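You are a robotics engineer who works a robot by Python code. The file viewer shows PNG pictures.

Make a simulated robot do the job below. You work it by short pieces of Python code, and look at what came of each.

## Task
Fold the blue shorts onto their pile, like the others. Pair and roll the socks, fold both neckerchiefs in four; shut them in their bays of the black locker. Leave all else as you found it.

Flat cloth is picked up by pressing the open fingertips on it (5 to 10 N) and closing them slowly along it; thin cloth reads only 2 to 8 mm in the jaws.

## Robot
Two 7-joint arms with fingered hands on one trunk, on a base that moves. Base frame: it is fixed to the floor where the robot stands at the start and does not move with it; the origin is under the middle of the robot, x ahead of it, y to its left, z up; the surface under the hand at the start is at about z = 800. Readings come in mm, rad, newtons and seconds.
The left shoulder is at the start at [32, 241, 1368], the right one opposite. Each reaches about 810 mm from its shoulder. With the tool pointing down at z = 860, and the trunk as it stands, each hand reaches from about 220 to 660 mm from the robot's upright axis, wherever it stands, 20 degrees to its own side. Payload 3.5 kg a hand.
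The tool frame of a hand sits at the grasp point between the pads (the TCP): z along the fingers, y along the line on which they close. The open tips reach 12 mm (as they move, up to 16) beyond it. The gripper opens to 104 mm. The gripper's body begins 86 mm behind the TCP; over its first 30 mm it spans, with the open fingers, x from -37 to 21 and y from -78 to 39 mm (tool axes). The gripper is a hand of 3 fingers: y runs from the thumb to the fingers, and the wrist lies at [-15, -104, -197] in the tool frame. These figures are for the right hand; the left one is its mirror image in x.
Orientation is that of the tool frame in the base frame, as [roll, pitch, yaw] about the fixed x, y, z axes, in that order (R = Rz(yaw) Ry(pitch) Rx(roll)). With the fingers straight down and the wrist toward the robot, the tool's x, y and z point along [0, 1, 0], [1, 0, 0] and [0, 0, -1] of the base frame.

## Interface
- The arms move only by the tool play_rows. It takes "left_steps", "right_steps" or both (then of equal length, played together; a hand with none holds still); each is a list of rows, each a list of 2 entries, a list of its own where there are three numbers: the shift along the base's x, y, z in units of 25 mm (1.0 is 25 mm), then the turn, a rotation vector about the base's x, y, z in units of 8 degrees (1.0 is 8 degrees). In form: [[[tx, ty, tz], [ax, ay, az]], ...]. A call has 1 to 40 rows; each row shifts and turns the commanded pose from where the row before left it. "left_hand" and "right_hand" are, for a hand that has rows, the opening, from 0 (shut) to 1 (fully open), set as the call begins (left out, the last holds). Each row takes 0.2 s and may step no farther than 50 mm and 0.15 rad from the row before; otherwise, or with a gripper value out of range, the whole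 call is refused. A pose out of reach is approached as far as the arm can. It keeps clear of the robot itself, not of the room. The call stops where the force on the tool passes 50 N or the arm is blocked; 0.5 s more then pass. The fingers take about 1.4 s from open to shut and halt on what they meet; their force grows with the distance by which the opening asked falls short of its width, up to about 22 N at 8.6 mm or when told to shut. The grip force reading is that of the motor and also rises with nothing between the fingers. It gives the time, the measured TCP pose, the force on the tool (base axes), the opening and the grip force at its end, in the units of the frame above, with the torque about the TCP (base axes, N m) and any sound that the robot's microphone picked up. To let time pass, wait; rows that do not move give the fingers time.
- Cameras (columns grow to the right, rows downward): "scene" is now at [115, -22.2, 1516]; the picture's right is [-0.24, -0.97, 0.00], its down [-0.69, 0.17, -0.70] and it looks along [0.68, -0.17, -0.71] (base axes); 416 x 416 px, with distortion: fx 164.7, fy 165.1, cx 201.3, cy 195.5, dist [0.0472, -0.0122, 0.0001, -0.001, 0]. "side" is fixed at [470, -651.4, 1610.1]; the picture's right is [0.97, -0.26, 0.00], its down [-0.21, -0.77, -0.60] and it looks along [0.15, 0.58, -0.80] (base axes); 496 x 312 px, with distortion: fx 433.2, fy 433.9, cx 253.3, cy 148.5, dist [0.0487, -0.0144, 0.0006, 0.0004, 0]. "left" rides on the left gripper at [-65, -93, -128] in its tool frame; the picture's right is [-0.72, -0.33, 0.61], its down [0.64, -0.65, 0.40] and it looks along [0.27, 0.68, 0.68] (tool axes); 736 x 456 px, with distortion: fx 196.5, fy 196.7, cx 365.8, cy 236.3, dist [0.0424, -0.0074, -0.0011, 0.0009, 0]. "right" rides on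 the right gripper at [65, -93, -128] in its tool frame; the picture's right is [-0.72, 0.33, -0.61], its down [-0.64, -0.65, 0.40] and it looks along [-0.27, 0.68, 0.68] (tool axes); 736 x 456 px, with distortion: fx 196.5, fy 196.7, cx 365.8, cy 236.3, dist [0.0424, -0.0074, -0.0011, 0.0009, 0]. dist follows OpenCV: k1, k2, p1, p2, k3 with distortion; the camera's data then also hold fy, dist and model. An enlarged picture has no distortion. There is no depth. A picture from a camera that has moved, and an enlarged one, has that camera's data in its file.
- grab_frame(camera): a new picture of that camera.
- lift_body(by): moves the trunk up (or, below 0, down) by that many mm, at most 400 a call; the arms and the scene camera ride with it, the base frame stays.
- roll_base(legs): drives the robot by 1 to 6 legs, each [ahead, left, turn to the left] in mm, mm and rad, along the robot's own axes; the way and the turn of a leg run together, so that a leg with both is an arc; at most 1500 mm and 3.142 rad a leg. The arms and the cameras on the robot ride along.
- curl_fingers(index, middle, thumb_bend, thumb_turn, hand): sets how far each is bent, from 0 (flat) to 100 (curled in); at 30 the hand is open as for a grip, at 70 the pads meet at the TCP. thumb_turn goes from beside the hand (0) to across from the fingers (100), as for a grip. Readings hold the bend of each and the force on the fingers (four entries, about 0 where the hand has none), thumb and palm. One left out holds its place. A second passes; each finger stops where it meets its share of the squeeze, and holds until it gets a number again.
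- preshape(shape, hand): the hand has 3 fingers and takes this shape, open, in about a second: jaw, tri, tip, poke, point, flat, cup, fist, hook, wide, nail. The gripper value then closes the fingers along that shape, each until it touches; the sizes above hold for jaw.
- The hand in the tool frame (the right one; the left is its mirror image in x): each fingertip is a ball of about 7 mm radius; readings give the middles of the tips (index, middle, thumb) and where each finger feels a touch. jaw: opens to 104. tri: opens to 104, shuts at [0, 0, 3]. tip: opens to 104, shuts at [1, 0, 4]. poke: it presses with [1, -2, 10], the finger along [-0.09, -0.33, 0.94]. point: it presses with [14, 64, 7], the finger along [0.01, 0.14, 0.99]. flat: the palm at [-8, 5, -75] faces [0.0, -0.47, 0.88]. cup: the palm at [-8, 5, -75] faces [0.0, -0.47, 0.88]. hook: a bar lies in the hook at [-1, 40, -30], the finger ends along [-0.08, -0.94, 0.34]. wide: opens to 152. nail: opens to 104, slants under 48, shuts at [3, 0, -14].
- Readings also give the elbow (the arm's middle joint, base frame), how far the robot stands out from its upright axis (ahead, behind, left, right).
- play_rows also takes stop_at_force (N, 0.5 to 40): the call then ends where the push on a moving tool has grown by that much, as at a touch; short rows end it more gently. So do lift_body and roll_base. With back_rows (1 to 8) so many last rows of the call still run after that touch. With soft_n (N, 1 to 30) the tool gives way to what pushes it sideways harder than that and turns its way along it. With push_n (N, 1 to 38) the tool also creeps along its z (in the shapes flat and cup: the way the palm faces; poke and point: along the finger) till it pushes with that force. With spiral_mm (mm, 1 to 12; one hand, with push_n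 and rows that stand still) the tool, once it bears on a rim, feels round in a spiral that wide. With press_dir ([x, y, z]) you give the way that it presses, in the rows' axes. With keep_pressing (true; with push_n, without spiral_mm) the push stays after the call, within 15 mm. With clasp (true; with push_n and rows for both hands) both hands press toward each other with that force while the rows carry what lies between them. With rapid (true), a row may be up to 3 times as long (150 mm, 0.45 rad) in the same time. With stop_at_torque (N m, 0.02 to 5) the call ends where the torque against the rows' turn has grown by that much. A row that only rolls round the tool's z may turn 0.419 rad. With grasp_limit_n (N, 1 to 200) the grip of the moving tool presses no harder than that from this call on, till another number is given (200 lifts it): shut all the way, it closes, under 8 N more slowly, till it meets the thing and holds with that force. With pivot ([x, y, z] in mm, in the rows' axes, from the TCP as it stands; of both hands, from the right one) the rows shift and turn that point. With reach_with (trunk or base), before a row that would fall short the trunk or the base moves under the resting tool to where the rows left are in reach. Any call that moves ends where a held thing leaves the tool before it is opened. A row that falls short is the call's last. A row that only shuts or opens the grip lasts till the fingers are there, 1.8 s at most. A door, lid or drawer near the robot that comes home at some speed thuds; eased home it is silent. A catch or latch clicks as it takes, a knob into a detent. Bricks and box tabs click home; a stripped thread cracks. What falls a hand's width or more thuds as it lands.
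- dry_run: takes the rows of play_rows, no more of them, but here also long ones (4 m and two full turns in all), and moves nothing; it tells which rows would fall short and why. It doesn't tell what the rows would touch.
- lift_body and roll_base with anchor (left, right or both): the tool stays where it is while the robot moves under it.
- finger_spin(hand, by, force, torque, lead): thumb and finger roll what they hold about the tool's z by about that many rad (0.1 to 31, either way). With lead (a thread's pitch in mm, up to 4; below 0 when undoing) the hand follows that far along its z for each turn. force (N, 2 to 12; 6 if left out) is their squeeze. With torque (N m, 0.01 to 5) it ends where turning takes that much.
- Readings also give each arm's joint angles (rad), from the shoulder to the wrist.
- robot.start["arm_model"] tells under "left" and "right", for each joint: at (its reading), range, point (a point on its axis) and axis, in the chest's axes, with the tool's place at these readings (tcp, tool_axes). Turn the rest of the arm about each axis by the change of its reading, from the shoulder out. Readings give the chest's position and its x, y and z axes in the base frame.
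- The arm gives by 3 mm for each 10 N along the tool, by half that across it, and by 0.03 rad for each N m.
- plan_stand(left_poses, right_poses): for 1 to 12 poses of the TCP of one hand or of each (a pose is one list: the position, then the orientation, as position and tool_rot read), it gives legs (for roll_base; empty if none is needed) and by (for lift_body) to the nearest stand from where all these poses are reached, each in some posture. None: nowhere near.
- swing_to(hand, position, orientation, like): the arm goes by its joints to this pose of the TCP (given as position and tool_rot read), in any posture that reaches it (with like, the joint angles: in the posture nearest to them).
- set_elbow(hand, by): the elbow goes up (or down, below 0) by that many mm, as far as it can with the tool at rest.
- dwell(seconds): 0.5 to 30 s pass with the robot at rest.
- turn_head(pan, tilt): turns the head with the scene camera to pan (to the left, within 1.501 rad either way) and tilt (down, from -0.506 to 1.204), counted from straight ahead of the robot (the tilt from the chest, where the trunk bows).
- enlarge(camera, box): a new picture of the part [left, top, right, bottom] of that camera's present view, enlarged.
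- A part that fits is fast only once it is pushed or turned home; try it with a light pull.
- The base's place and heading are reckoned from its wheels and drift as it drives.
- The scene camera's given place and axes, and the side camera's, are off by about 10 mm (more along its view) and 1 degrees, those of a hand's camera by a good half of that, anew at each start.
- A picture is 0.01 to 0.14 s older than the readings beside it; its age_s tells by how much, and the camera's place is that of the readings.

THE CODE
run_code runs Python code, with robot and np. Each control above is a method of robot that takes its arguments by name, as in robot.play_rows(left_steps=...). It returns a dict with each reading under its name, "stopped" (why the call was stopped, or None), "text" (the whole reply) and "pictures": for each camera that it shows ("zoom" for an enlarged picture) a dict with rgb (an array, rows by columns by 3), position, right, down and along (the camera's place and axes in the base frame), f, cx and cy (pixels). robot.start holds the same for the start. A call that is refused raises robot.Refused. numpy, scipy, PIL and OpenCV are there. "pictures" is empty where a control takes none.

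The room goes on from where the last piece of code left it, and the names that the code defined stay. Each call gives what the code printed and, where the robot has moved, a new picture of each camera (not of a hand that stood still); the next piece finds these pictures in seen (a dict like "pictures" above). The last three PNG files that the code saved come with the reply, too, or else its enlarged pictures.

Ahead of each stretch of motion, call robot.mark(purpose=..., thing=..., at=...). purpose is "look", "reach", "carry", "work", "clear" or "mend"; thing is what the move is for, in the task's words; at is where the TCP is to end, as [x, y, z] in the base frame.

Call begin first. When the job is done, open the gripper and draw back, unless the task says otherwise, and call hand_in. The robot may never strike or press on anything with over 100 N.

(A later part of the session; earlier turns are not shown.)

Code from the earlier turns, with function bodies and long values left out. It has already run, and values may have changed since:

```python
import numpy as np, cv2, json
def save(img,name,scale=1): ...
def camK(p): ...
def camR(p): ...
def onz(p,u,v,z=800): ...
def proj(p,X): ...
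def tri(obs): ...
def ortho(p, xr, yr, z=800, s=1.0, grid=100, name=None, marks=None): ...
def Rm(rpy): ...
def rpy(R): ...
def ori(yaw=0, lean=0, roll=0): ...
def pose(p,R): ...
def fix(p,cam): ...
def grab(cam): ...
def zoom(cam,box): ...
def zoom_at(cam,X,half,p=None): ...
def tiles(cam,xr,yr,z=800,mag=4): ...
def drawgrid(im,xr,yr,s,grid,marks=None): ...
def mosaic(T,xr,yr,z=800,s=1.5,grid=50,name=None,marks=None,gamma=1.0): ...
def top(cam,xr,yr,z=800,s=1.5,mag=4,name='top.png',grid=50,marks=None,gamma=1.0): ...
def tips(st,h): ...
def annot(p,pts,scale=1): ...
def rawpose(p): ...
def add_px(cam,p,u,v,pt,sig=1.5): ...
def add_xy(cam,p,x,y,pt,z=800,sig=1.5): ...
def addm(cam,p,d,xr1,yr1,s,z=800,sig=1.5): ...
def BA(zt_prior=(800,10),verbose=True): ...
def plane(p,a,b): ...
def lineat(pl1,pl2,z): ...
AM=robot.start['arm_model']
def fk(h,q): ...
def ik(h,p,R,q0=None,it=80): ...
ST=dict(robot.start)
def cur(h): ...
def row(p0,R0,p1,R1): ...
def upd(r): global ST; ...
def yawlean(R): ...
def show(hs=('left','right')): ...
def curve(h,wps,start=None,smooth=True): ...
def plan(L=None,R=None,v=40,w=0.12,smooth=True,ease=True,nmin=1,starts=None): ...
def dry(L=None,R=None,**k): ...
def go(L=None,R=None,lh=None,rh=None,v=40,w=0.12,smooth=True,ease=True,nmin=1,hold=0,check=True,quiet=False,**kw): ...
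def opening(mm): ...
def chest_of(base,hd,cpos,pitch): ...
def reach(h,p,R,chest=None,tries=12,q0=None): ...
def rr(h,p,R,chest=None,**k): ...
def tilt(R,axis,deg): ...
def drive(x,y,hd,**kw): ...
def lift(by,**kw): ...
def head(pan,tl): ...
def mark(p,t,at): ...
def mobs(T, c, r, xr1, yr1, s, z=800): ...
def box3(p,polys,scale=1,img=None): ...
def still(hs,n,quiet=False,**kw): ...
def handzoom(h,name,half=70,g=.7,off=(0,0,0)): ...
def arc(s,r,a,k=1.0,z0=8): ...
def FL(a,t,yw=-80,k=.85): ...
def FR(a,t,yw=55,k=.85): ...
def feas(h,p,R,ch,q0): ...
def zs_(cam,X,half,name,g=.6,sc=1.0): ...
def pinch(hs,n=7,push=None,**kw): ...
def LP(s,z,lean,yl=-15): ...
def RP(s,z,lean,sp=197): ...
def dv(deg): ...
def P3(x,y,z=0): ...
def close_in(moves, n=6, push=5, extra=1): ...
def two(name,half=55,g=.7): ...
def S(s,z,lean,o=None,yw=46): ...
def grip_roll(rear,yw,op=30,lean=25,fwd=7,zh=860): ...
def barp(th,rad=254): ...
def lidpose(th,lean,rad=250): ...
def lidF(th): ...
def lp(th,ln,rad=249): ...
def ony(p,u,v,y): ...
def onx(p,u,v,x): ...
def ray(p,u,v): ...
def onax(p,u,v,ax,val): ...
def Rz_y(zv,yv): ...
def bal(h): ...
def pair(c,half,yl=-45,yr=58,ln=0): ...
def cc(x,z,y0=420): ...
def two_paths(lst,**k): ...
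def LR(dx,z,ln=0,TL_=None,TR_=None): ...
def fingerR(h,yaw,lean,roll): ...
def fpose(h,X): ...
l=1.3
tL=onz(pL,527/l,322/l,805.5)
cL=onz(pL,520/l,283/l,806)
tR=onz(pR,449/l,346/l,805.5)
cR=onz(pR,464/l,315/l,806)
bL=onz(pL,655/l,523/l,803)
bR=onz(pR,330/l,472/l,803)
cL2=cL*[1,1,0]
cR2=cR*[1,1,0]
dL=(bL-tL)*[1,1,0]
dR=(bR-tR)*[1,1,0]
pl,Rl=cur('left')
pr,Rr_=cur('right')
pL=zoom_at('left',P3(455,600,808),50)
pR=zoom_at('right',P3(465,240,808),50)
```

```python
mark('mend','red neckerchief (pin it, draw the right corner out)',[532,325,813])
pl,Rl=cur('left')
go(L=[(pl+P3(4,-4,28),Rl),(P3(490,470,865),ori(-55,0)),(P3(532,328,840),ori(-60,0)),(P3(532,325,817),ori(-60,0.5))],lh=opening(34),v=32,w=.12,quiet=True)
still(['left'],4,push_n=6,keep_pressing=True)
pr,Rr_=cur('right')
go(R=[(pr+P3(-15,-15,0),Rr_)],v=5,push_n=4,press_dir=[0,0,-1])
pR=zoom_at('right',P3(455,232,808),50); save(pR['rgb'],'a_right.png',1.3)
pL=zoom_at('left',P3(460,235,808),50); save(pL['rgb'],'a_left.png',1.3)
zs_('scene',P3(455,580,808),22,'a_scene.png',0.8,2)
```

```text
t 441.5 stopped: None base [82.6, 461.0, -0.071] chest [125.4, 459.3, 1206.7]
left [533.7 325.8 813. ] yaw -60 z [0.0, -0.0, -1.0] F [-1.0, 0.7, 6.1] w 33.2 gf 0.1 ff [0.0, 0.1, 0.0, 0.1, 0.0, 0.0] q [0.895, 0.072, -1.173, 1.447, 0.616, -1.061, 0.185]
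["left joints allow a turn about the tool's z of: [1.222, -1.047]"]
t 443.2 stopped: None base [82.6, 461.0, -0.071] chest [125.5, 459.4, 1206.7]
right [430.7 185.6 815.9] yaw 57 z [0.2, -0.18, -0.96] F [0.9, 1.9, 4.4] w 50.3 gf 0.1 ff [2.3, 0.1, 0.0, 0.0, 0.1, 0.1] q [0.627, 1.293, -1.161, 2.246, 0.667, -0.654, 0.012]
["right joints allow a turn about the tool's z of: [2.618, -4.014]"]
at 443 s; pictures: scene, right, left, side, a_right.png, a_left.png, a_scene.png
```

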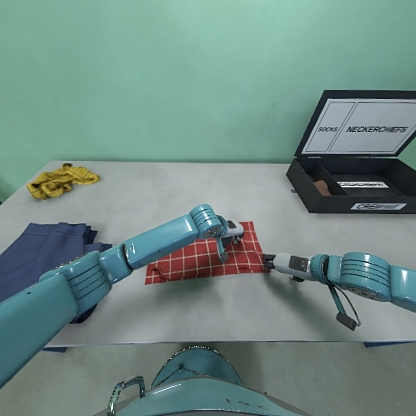

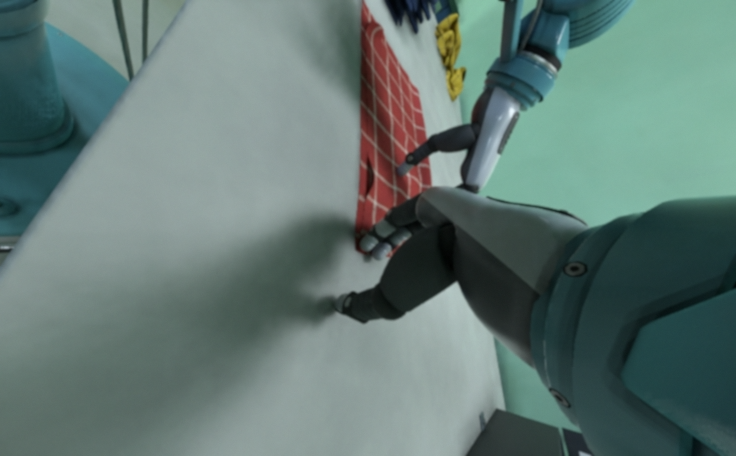

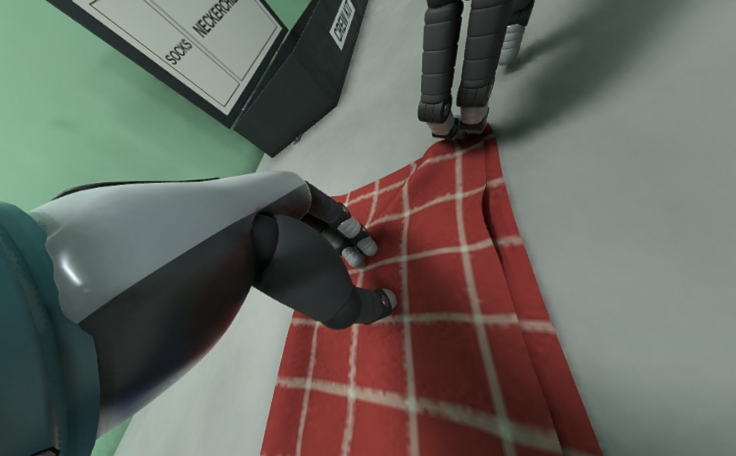

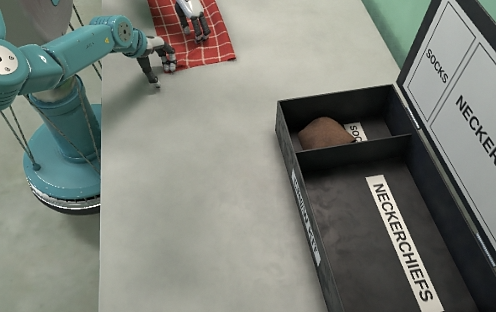

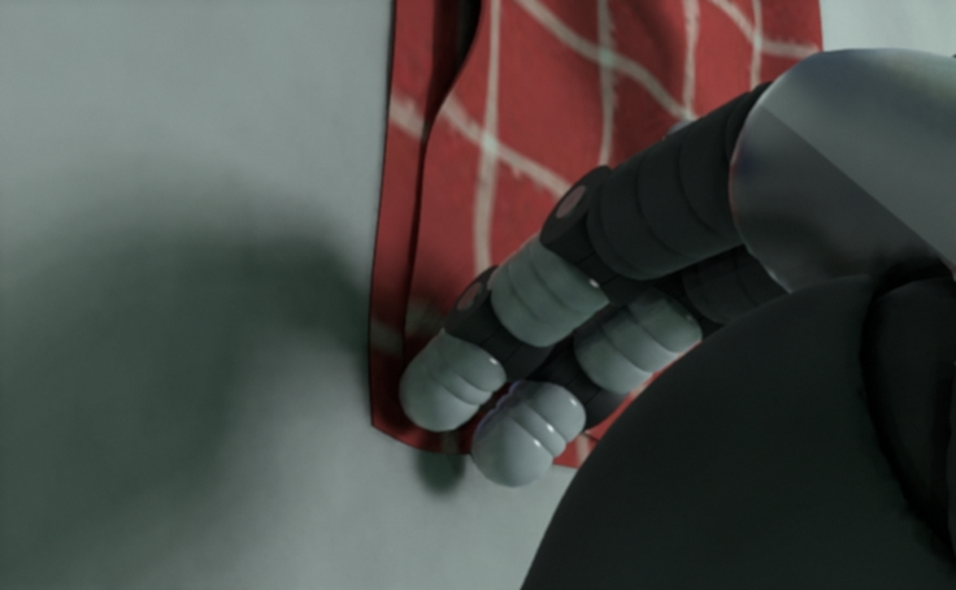

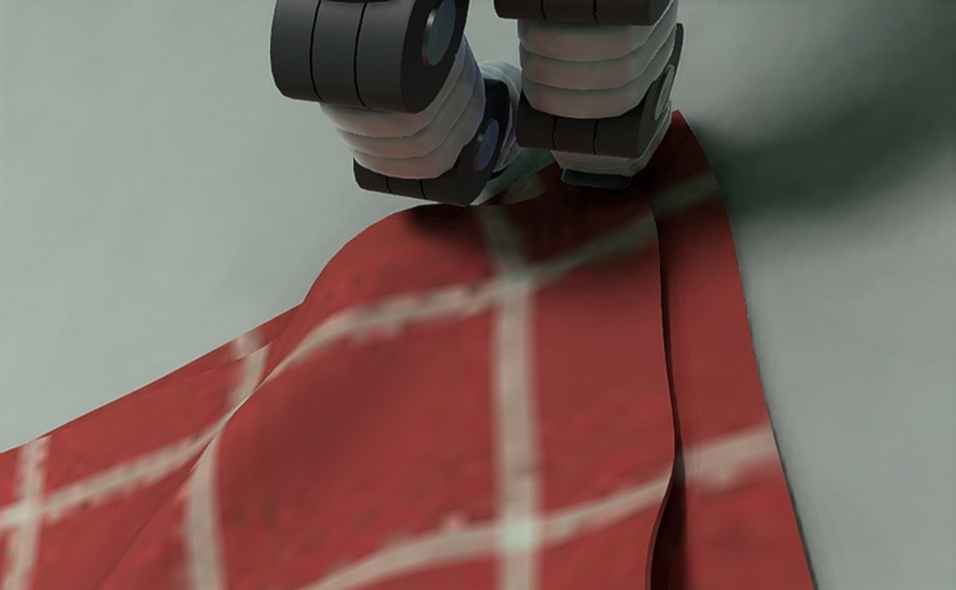

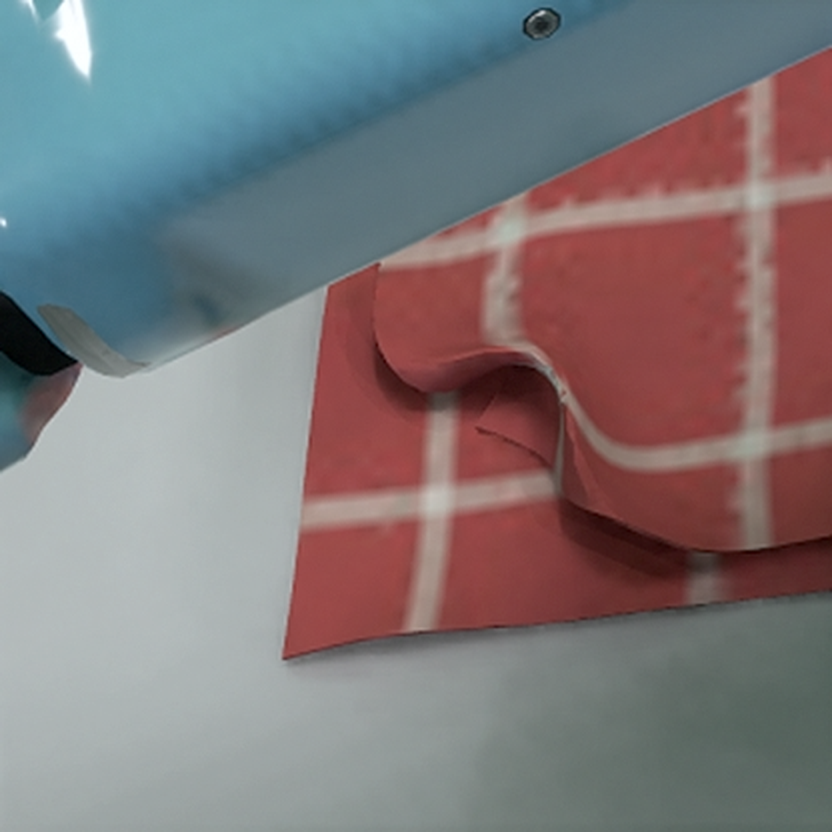

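```python
pz=zoom_at('scene',P3(455,580,808),22); t0=onz(pz,480/2,430/2,806); b0=onz(pz,284/2,658/2,803); print(t0,b0)
t0=t0+P3(2,7,0)
mark('mend','red neckerchief (pin it, draw the left corner out)',[440,600,830])
pl,Rl=cur('left'); pr,Rr_=cur('right')
Lp=[(pl+P3(0,2,25),Rl),(P3(480,500,868),ori(-50,0)),fpose('left',t0*[1,1,0]+P3(-2,2,828))]
Rp=[(pr+P3(0,0,25),Rr_),(P3(505,330,868),ori(75,0)),(P3(560,450,832),ori(90,0.5))]
go(L=Lp,R=Rp,lh=opening(50),rh=opening(34),v=30,w=.12,quiet=True)
pL=zoom_at('left',t0,45); save(pL['rgb'],'a_left.png',1.3)
print(tips(ST,'left'),np.array(proj(pL,t0))*1.3)
zs_('scene',P3(455,230,808),26,'a_scene.png',0.8,2)
```

```text
[453.1 569.5 806. ] [421.2 596.7 803. ]
[[454.7 580.8 824.1]
 [465.7 591.7 828.1]
 [410.8 626.9 830.3]] [[480.1 295.2]]
at 446 s; pictures: scene, right, left, side, a_left.png, a_scene.png
```

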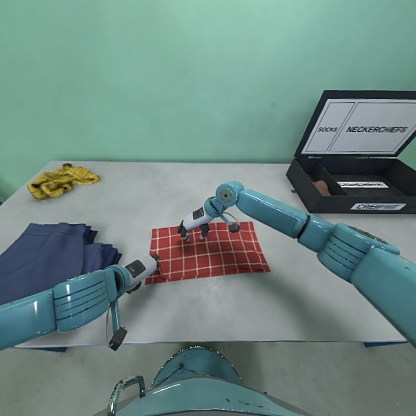

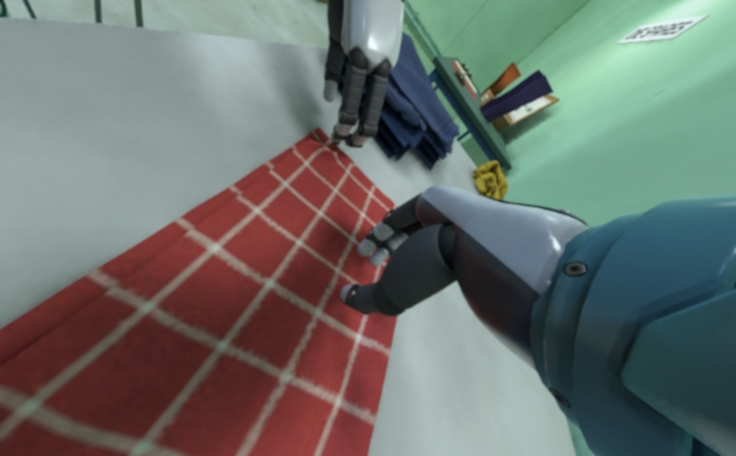

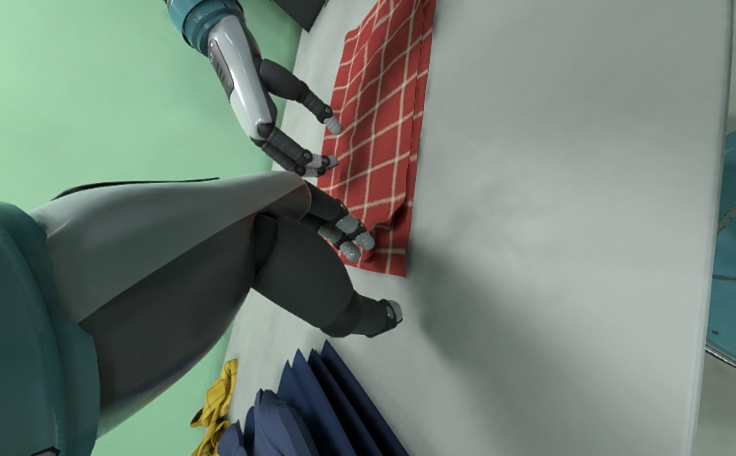

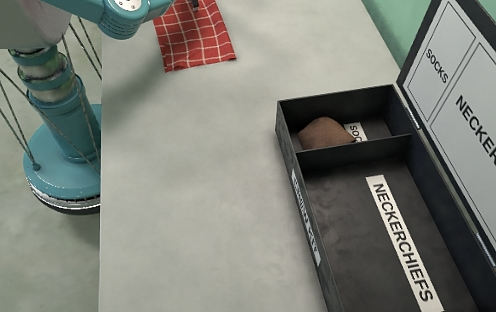

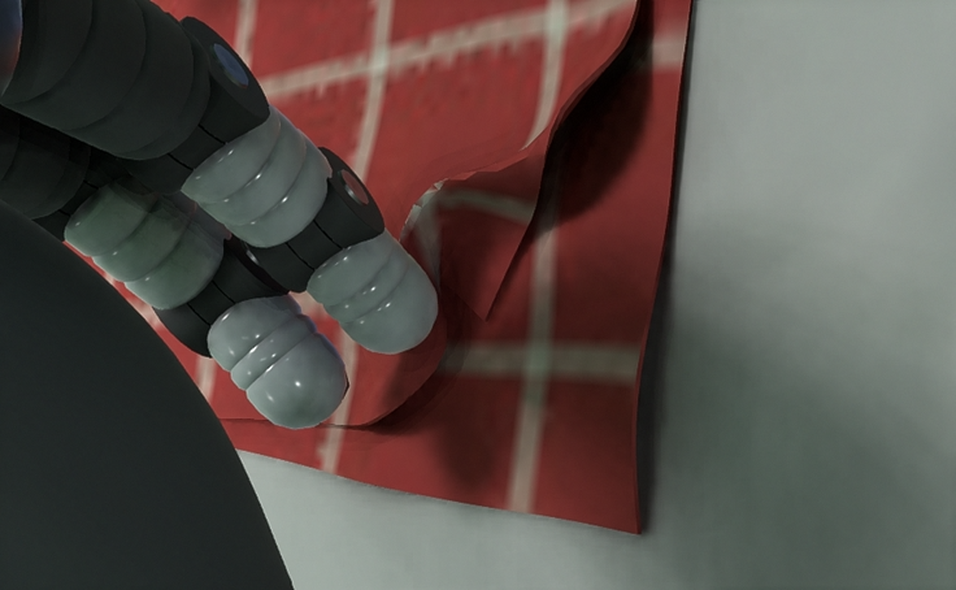

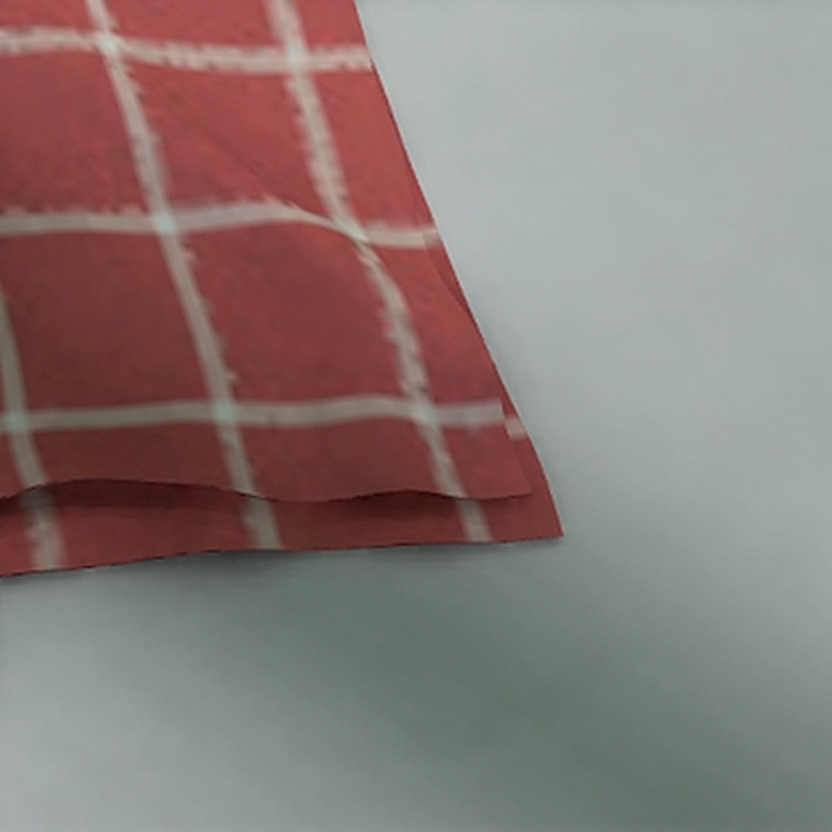

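```python
tL=onz(pL,487/1.3,319/1.3,805.5); bL=onz(pL,640/1.3,533/1.3,803); print(tL,bL)
dL=(bL-tL)*[1,1,0]; cL2=(tL-dL/np.linalg.norm(dL)*2.5)*[1,1,0]
go(L=[fpose('left',cL2+P3(-2,2,817)),fpose('left',cL2+P3(0,0,811))],R=[(P3(560,450,822),ori(90,0.5)),(P3(560,450,815.5),ori(90,0.5))],v=7,quiet=True)
still(['right'],3,push_n=6,keep_pressing=True)
still(['left'],3,push_n=5,press_dir=[0,0,-1])
pl,Rl=cur('left'); print(tips(ST,'left'))
go(L=[(pl+dL*0.85,Rl)],v=6,push_n=5,press_dir=[0,0,-1])
pL=zoom_at('left',P3(440,590,808),50); save(pL['rgb'],'a_left.png',1.3)
zs_('right',P3(445,585,808),45,'a_right.png',0.8,1.3)
```

```text
[453.4 579.9 805.5] [422.6 605.7 803. ]
t 448.3 stopped: None base [82.5, 461.0, -0.071] chest [125.0, 460.0, 1208.6]
right [559.8 449.2 811.3] yaw 90 z [0.0, 0.01, -1.0] F [-0.6, -1.4, 7.7] w 35.7 gf 0.0 ff [0.0, 0.0, 0.0, 0.1, 0.0, 0.0] q [1.077, 0.255, -1.234, 1.251, 1.442, -1.054, -0.874]
["right joints allow a turn about the tool's z of: [2.618, -0.873]"]
t 449.2 stopped: None base [82.6, 461.0, -0.071] chest [124.9, 460.1, 1208.6]
left [434.7 601.9 815.9] yaw -42 z [0.14, 0.22, -0.96] F [0.5, -0.1, 5.3] w 50.2 gf 0.0 ff [5.0, 0.0, 0.0, 0.1, 0.0, 0.0] q [0.464, 0.867, -1.103, 2.384, 0.134, -1.309, 0.562]
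["left joints allow a turn about the tool's z of: [4.538, -1.745]"]
[[454.6 577.4 809.1]
 [465.8 588.7 813. ]
 [410.6 623.5 814.8]]
t 451.3 stopped: None base [82.6, 461.0, -0.071] chest [125.2, 460.0, 1208.5]
left [409.  622.9 815.3] yaw -42 z [0.14, 0.22, -0.96] F [0.6, -1.2, 3.2] w 49.8 gf 0.0 ff [2.5, 0.1, 0.0, 0.0, 0.0, 0.0] q [0.38, 0.976, -1.105, 2.464, 0.073, -1.265, 0.607]
["left joints allow a turn about the tool's z of: [4.712, -1.745]"]
at 451 s; pictures: scene, right, left, side, a_left.png, a_right.png
```

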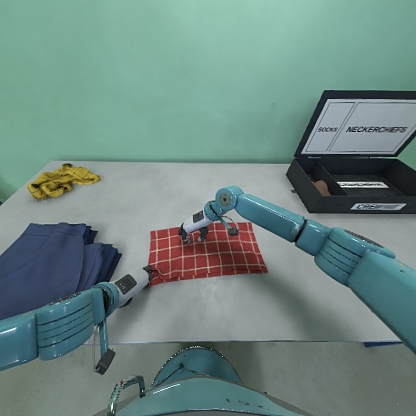

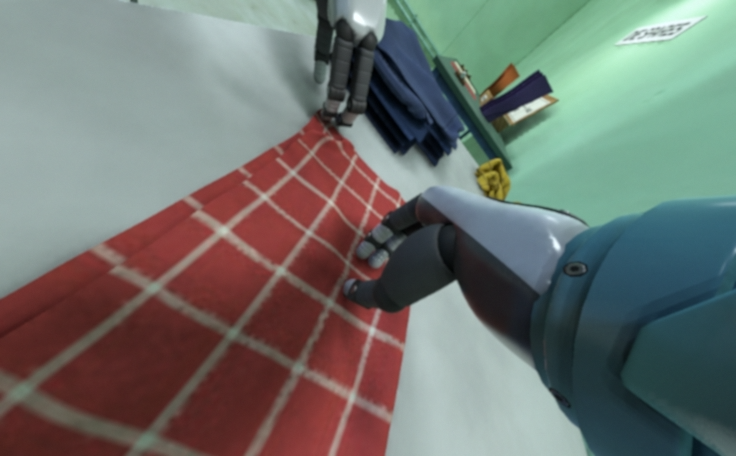

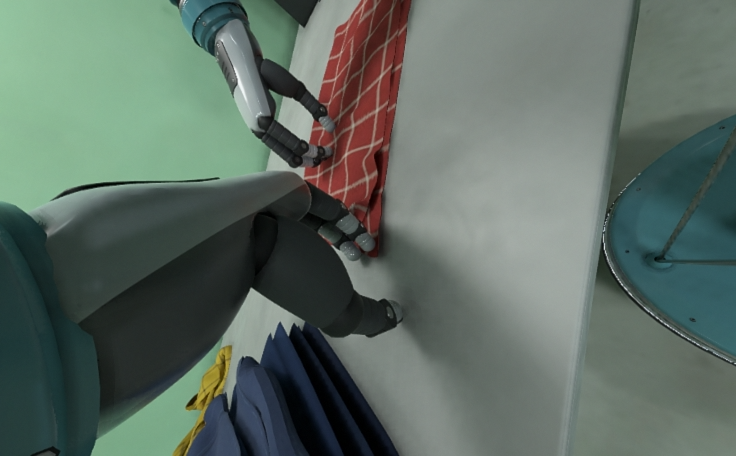

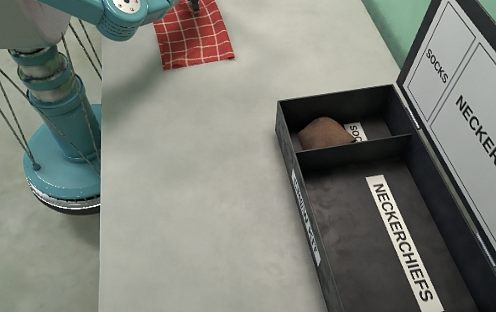

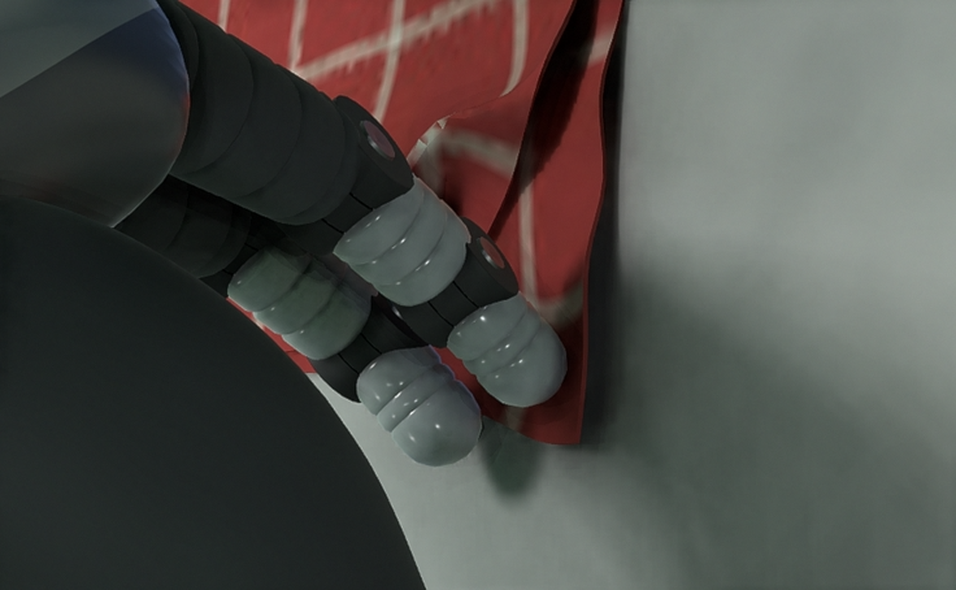

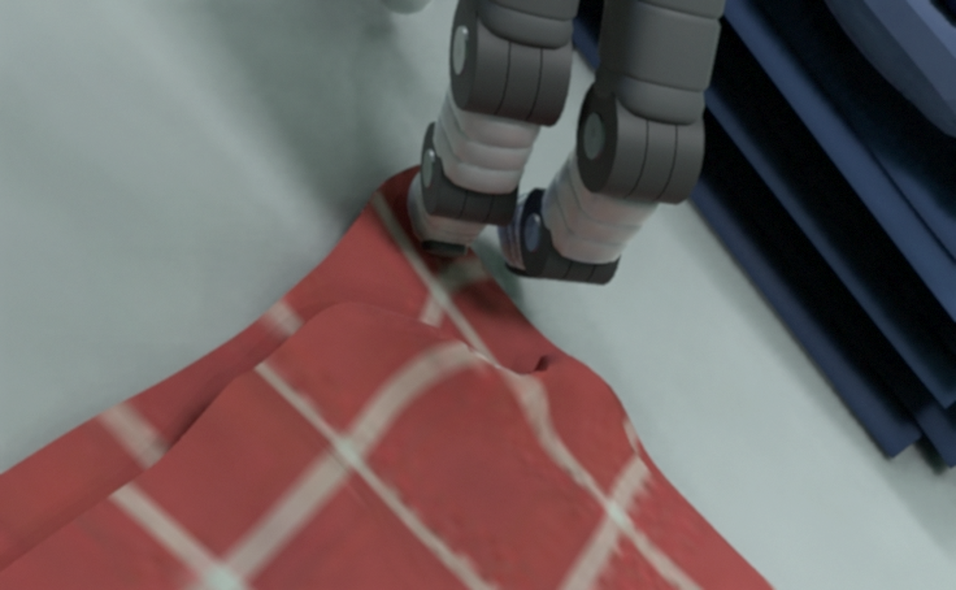

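```python
pl,Rl=cur('left')
go(L=[(pl+P3(6,-5,18),Rl),(P3(432,602,846),ori(-42,1))],lh=opening(34),v=14,w=.1,quiet=True)
pL=zoom_at('left',P3(445,583,808),42); save(pL['rgb'],'a_left.png',1.3)
zs_('right',P3(445,585,808),40,'a_right.png',0.8,1.3)
zs_('scene',P3(445,580,808),20,'a_scene.png',0.8,2)
print(tips(ST,'left'))
```

```text
[[446.5 584.7 841.7]
 [455.8 597.2 842.2]
 [414.9 621.4 841.7]]
at 453 s; pictures: scene, left, side, a_left.png, a_right.png, a_scene.png
```

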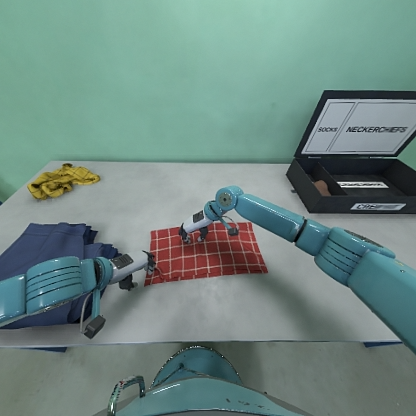

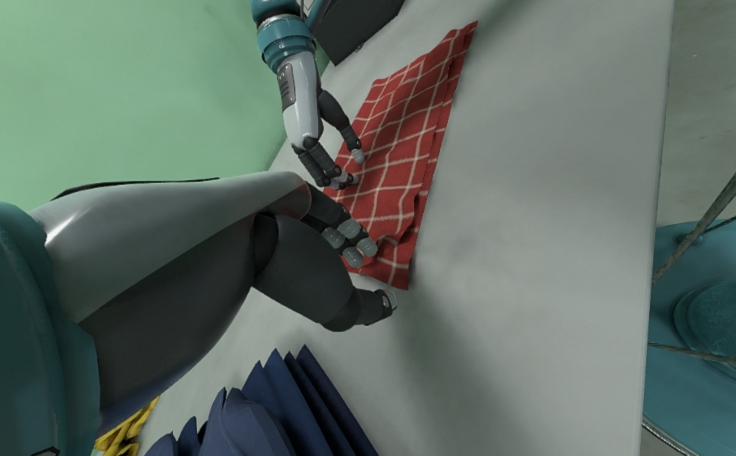

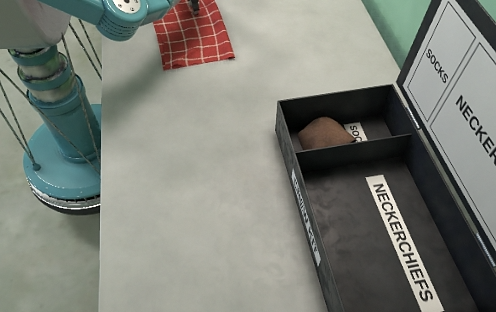

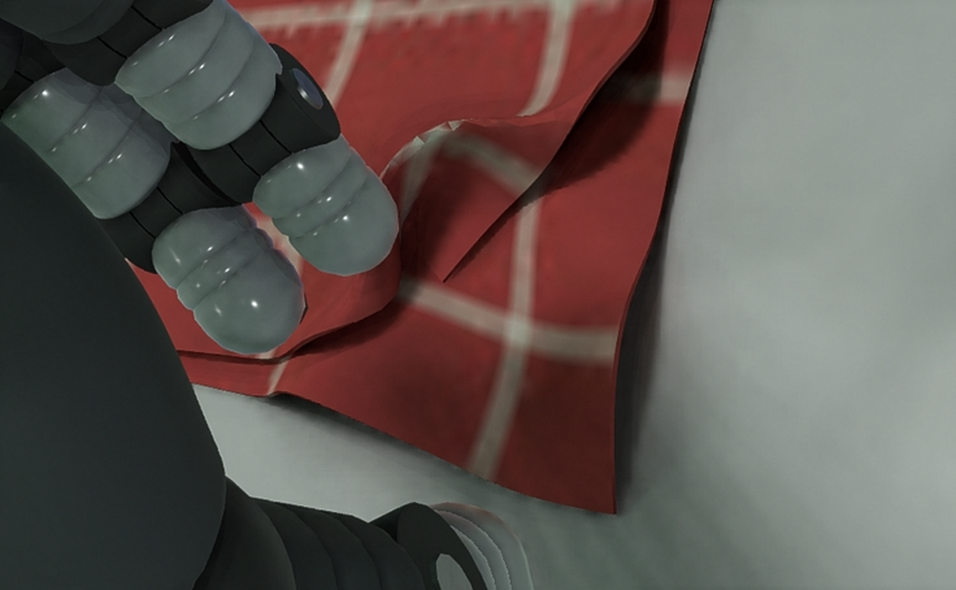

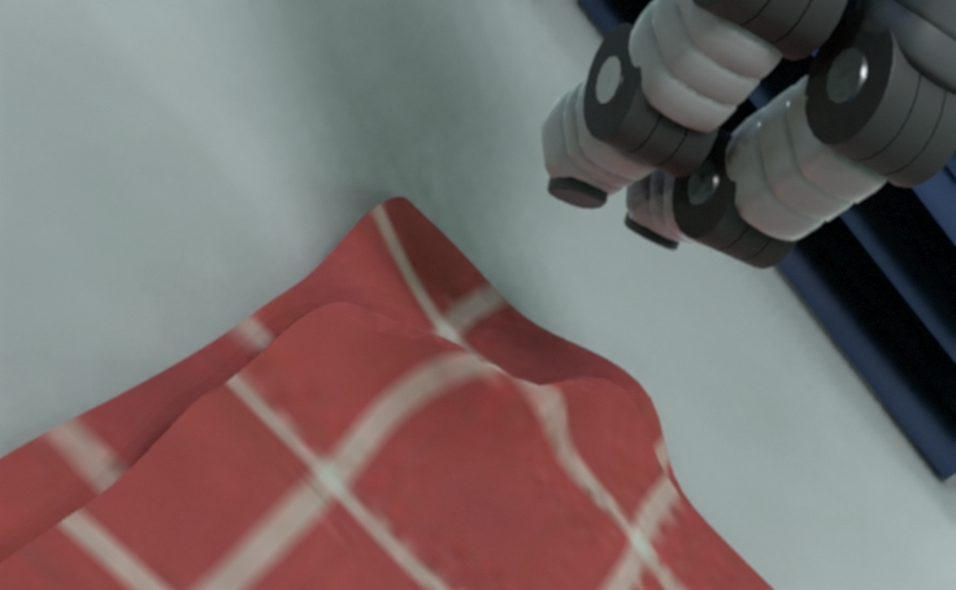

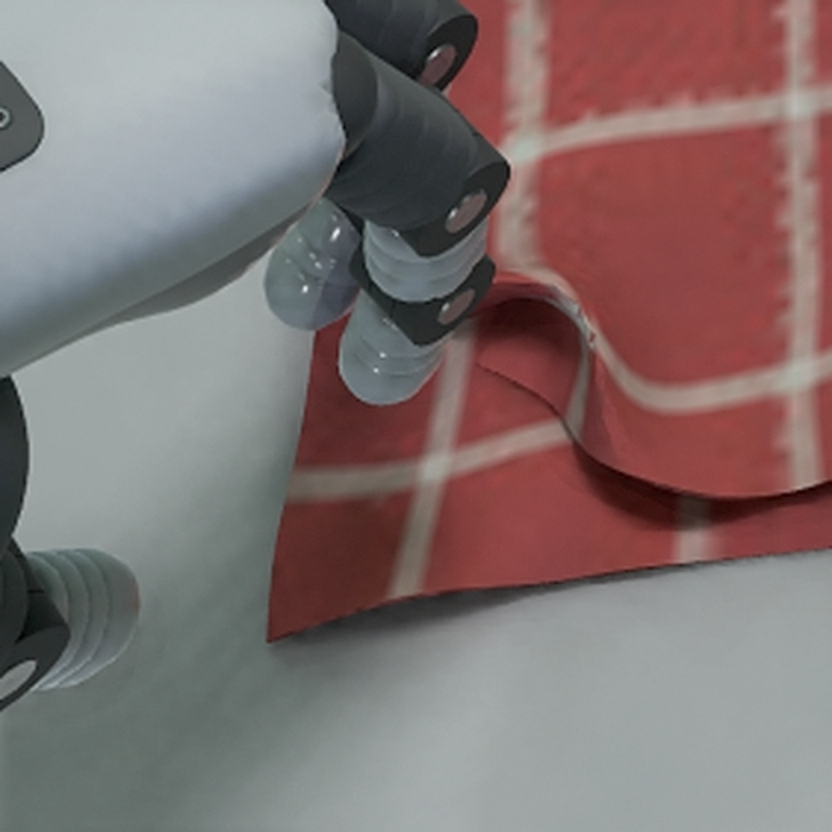

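```python
show('LR') if False else None
```

```text
at 453 s; pictures: none, as the robot has not moved
```

```python
top('scene',(330,730),(150,680),z=804,s=1.8,name='a.png',gamma=0.7)
top('left',(330,730),(350,700),z=804,s=2.2,name='b.png',gamma=0.7)
p=grab('scene'); save(p['rgb'],'c.png',2)
```

```text
at 453 s; pictures: a.png, b.png, c.png
```

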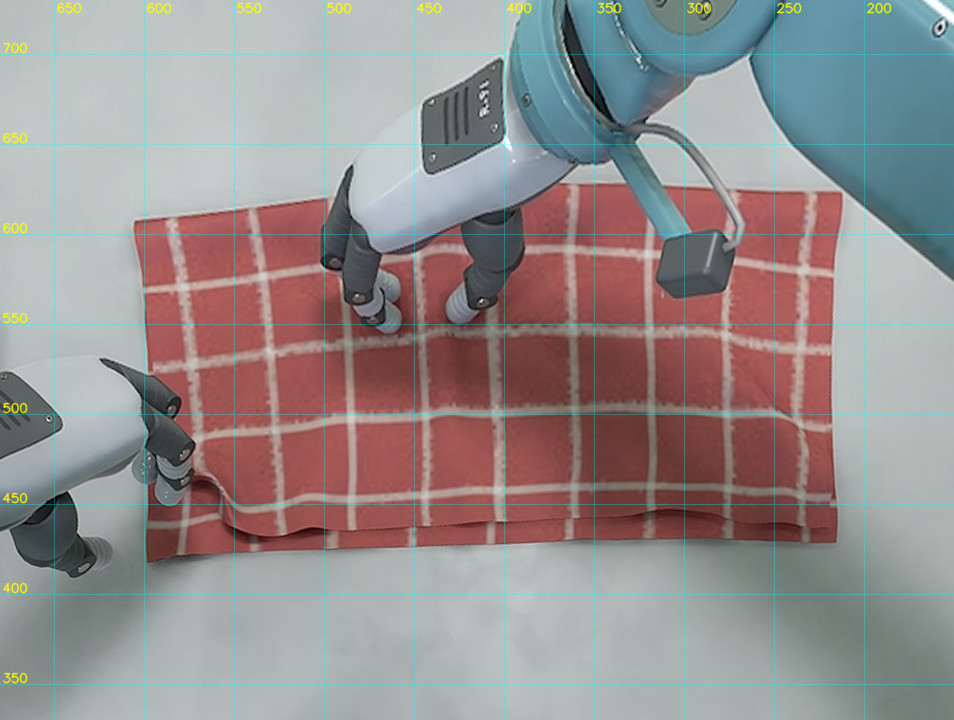

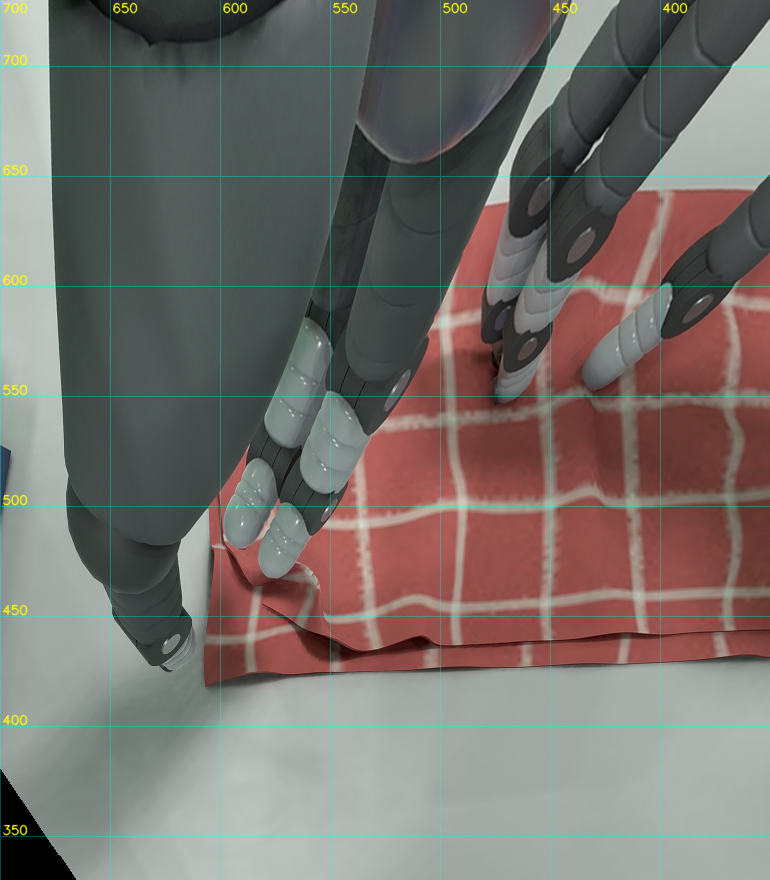

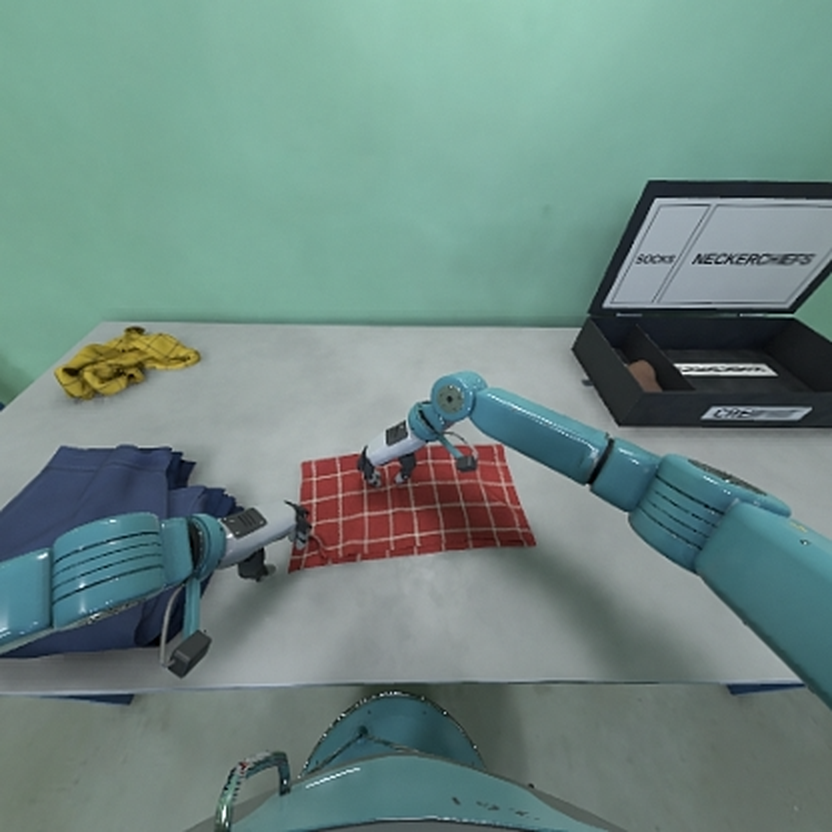

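```python
za=zs_('left',(450,580,806),55,'a.png',.7,1.3)
zb=zs_('right',(450,580,806),60,'b.png',.7,1.3)
zc=zs_('scene',(450,575,806),55,'c.png',.7,1.6)
print(za['rgb'].shape,zb['rgb'].shape,zc['rgb'].shape)
show()
print(tips(ST,'left'))
```

```text
(454, 736, 3) (454, 736, 3) (416, 416, 3)
t 453.0 stopped: None base [82.6, 461.0, -0.071] chest [125.3, 460.2, 1208.5]
left [431.9 605.1 845.3] yaw -42 z [0.01, -0.01, -1.0] F [0.3, 0.0, -0.1] w 34.7 gf 0.1 ff [0.1, 0.0, 0.0, 0.0, 0.0, 0.0] q [0.476, 1.058, -0.967, 2.414, 0.497, -1.028, 0.595]
right [559.9 449.6 811.1] yaw 90 z [0.0, 0.01, -1.0] F [-0.6, 0.7, 5.8] w 27.8 gf 0.7 ff [0.0, 0.0, 0.0, 0.1, 0.0, 0.1] q [1.075, 0.255, -1.232, 1.251, 1.443, -1.054, -0.874]
["left joints allow a turn about the tool's z of: [4.538, -1.571]"]
[[446.5 584.7 841.7]
 [455.8 597.2 842.2]
 [414.9 621.4 841.7]]
at 453 s; pictures: a.png, b.png, c.png
```

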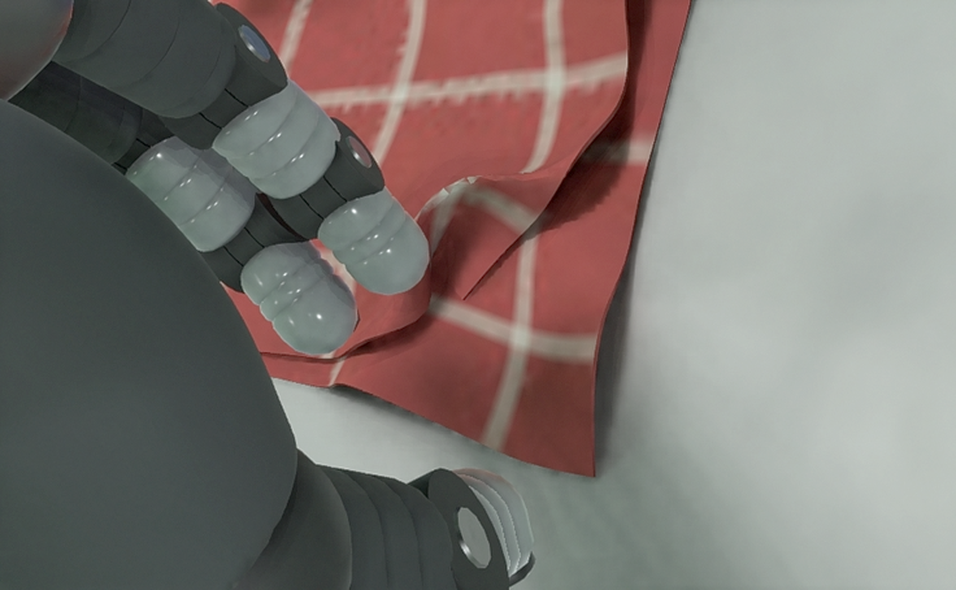

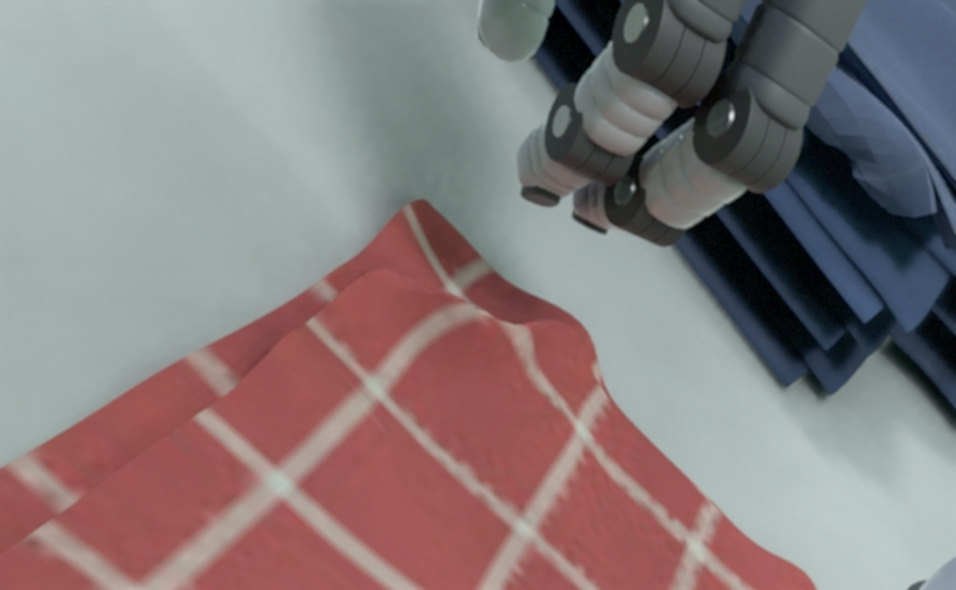

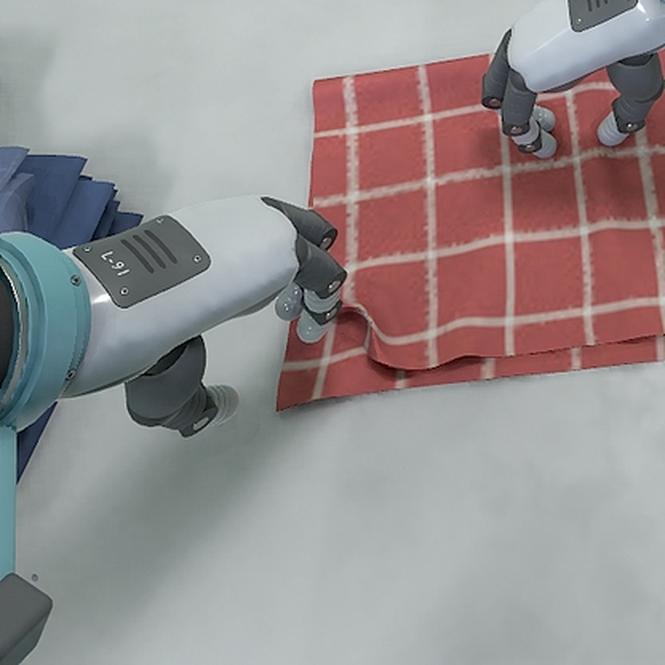

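```python
T=tips(ST,'left')
print('tips in pic',proj(za,T)*1.3)
for nm,(u_,v_) in dict(tip=(464,299),cross=(490,200),edge1=(533,222),ridge=(465,180),ridge2=(428,240),bot=(595,475),tabmid=(470,255)).items():
    print(nm,[onz(za,u_/1.3,v_/1.3,z).round(1) for z in (805,810)])
print(ST.keys())
```

```text
tips in pic [[374.  249. ]
 [307.6 311.4]
 [456.  523.6]]
tip [array([454.6, 581. , 805. ]), array([450.6, 582.3, 810. ])]
cross [array([456.1, 559.9, 805. ]), array([452.1, 561.9, 810. ])]
edge1 [array([444.4, 563.7, 805. ]), array([440.8, 565.5, 810. ])]
ridge [array([464., 556., 805.]), array([459.7, 558.1, 810. ])]
ridge2 [array([468.3, 569.9, 805. ]), array([463.9, 571.6, 810. ])]
bot [array([417.4, 606.5, 805. ]), array([414.6, 607. , 810. ])]
tabmid [array([456.6, 571.9, 805. ]), array([452.5, 573.5, 810. ])]
dict_keys(['stopped', 'text', 't', 'left_position', 'left_tool_rot', 'left_ft_force', 'left_ft_torque', 'left_grip_width', 'left_grip_force', 'left_shape', 'left_bend', 'left_finger forces', 'left_fingertips', 'left_joint angles', 'left_elbow', 'right_position', 'right_tool_rot', 'right_ft_force', 'right_ft_torque', 'right_grip_width', 'right_grip_force', 'right_shape', 'right_bend', 'right_finger forces', 'right_fingertips', 'right_joint angles', 'right_elbow', 'trunk travel left (down, up)', 'robot x, y, heading', 'stands out', 'chest position', 'chest axes', 'head pan, tilt', 'pictures', 'arm_model', "left joints allow a turn about the tool's z of", "right joints allow a turn about the tool's z of", 'left_mean force', 'right_mean force', 'right_touch', 'stopped in row 5 (right hand)', 'left_touch', 'cut short', 'stopped in row 5 (left hand)', 'stopped in row 3 (left hand)', 'left_still pressing with', 'right_still pressing with'])
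at 453 s; pictures: none, as the robot has not moved
```

```python
ip=np.array([-14,64,7.])
X0=np.array([453,571,812.]); d=np.array([np.cos(np.radians(135)),np.sin(np.radians(135)),0])
for yaw in (-42,-55,-70,-85):
    R=ori(yaw,3)
    p0=X0-R@ip; p1=p0+d*36
    print(yaw,p0.round(),p1.round())
    rr('left',p0,R); rr('left',p1,R)
print(AM['left']['range'])
```

```text
-42 [415. 624. 816.] [389. 650. 816.]
left [414.6 624.4 815.6] err 0 mm 0 deg q [0.32, 1.14, -0.97, 2.39, 0.33, -0.84, 0.65] elbow [ 223.  960. 1065.]
left [389.1 649.9 815.6] err 0 mm 0 deg q [0.2, 1.28, -0.95, 2.44, 0.23, -0.73, 0.74] elbow [ 205.  979. 1099.]
-55 [428. 632. 816.] [402. 657. 816.]
left [427.6 631.7 815.6] err 0 mm 0 deg q [0.48, 1.2, -1.05, 2.29, 0.69, -0.67, 0.26] elbow [ 238.  966. 1086.]
left [402.1 657.1 815.6] err 0 mm 0 deg q [0.38, 1.33, -1.03, 2.34, 0.63, -0.56, 0.3] elbow [ 219.  982. 1116.]
-70 [444. 636. 816.] [419. 662. 816.]
left [444.2 636.2 815.6] err 0 mm 0 deg q [0.7, 1.19, -1.18, 2.14, 1.19, -0.62, -0.33] elbow [ 262.  963. 1097.]
left [418.7 661.6 815.6] err 0 mm 0 deg q [0.63, 1.31, -1.18, 2.2, 1.22, -0.54, -0.38] elbow [ 239.  979. 1121.]
-85 [461. 636. 816.] [436. 662. 816.]
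left [461.3 636.3 815.6] err 0 mm 0 deg q [0.83, 1.11, -1.23, 1.97, 1.57, -0.76, -0.83] elbow [ 288.  950. 1092.]
left [435.9 661.7 815.6] err 0 mm 0 deg q [0.77, 1.23, -1.22, 2.04, 1.61, -0.71, -0.9] elbow [ 264.  967. 1110.]
[[-1.15192, 2.96706], [-0.40143, 2.56563], [-2.56563, 2.56563], [0.03491, 2.51327], [-2.86234, 2.86234], [-2.00713, 2.00713], [-3.00197, 3.00197]]
at 453 s; pictures: none, as the robot has not moved
```

```python
mark('mend','red neckerchief: smooth the puckered corner',[428,632,816])
r=upd(robot.preshape(shape='point',hand='left')); print(ST['left_fingertips'],ST['right_ft_force'])
ip=np.array(ST['left_fingertips'][0])
R=ori(-55,3)
X0=np.array([453,571,822.])
go(L=[(X0-R@ip,R)],v=25)
print(tips(ST,'left').round(1),ST['right_ft_force'])
za=zs_('left',(450,578,806),55,'a.png',.7,1.3)
print(proj(za,tips(ST,'left'))*1.3, proj(za,np.array([[453,581.5,807],[453,571,807]]))*1.3)
zb=zs_('right',(450,580,806),60,'b.png',.7,1.3)
zc=zs_('scene',(450,575,806),55,'c.png',.7,1.6)
```

```text
[[-13.6, 64.9, -0.7], [9.0, -6.6, -56.1], [-18.4, 33.2, -27.8]] [0.4, 0.8, 5.9]
t 455.8 stopped: None base [82.6, 461.0, -0.071] chest [125.3, 460.1, 1208.5]
left [425.1 631.3 815.8] yaw -55 z [0.03, -0.04, -1.0] F [-0.1, -0.2, -0.6] w 0.2 gf 0.1 ff [0.1, 0.1, 0.1, 0.1, 0.1, 0.0] q [0.476, 1.199, -1.047, 2.292, 0.686, -0.668, 0.251]
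["left joints allow a turn about the tool's z of: [4.363, -2.094]"]
[[449.3 571.  818.9]
 [427.2 644.5 872.9]
 [427.3 596.8 844.2]] [-0.7, 0.7, 6.4]
[[444.2 227.8]
 [149.7 488.9]
 [411.4 251.3]] [[460.1 310.7]
 [469.8 263.8]]
at 456 s; pictures: scene, left, side, a.png, b.png, c.png
```

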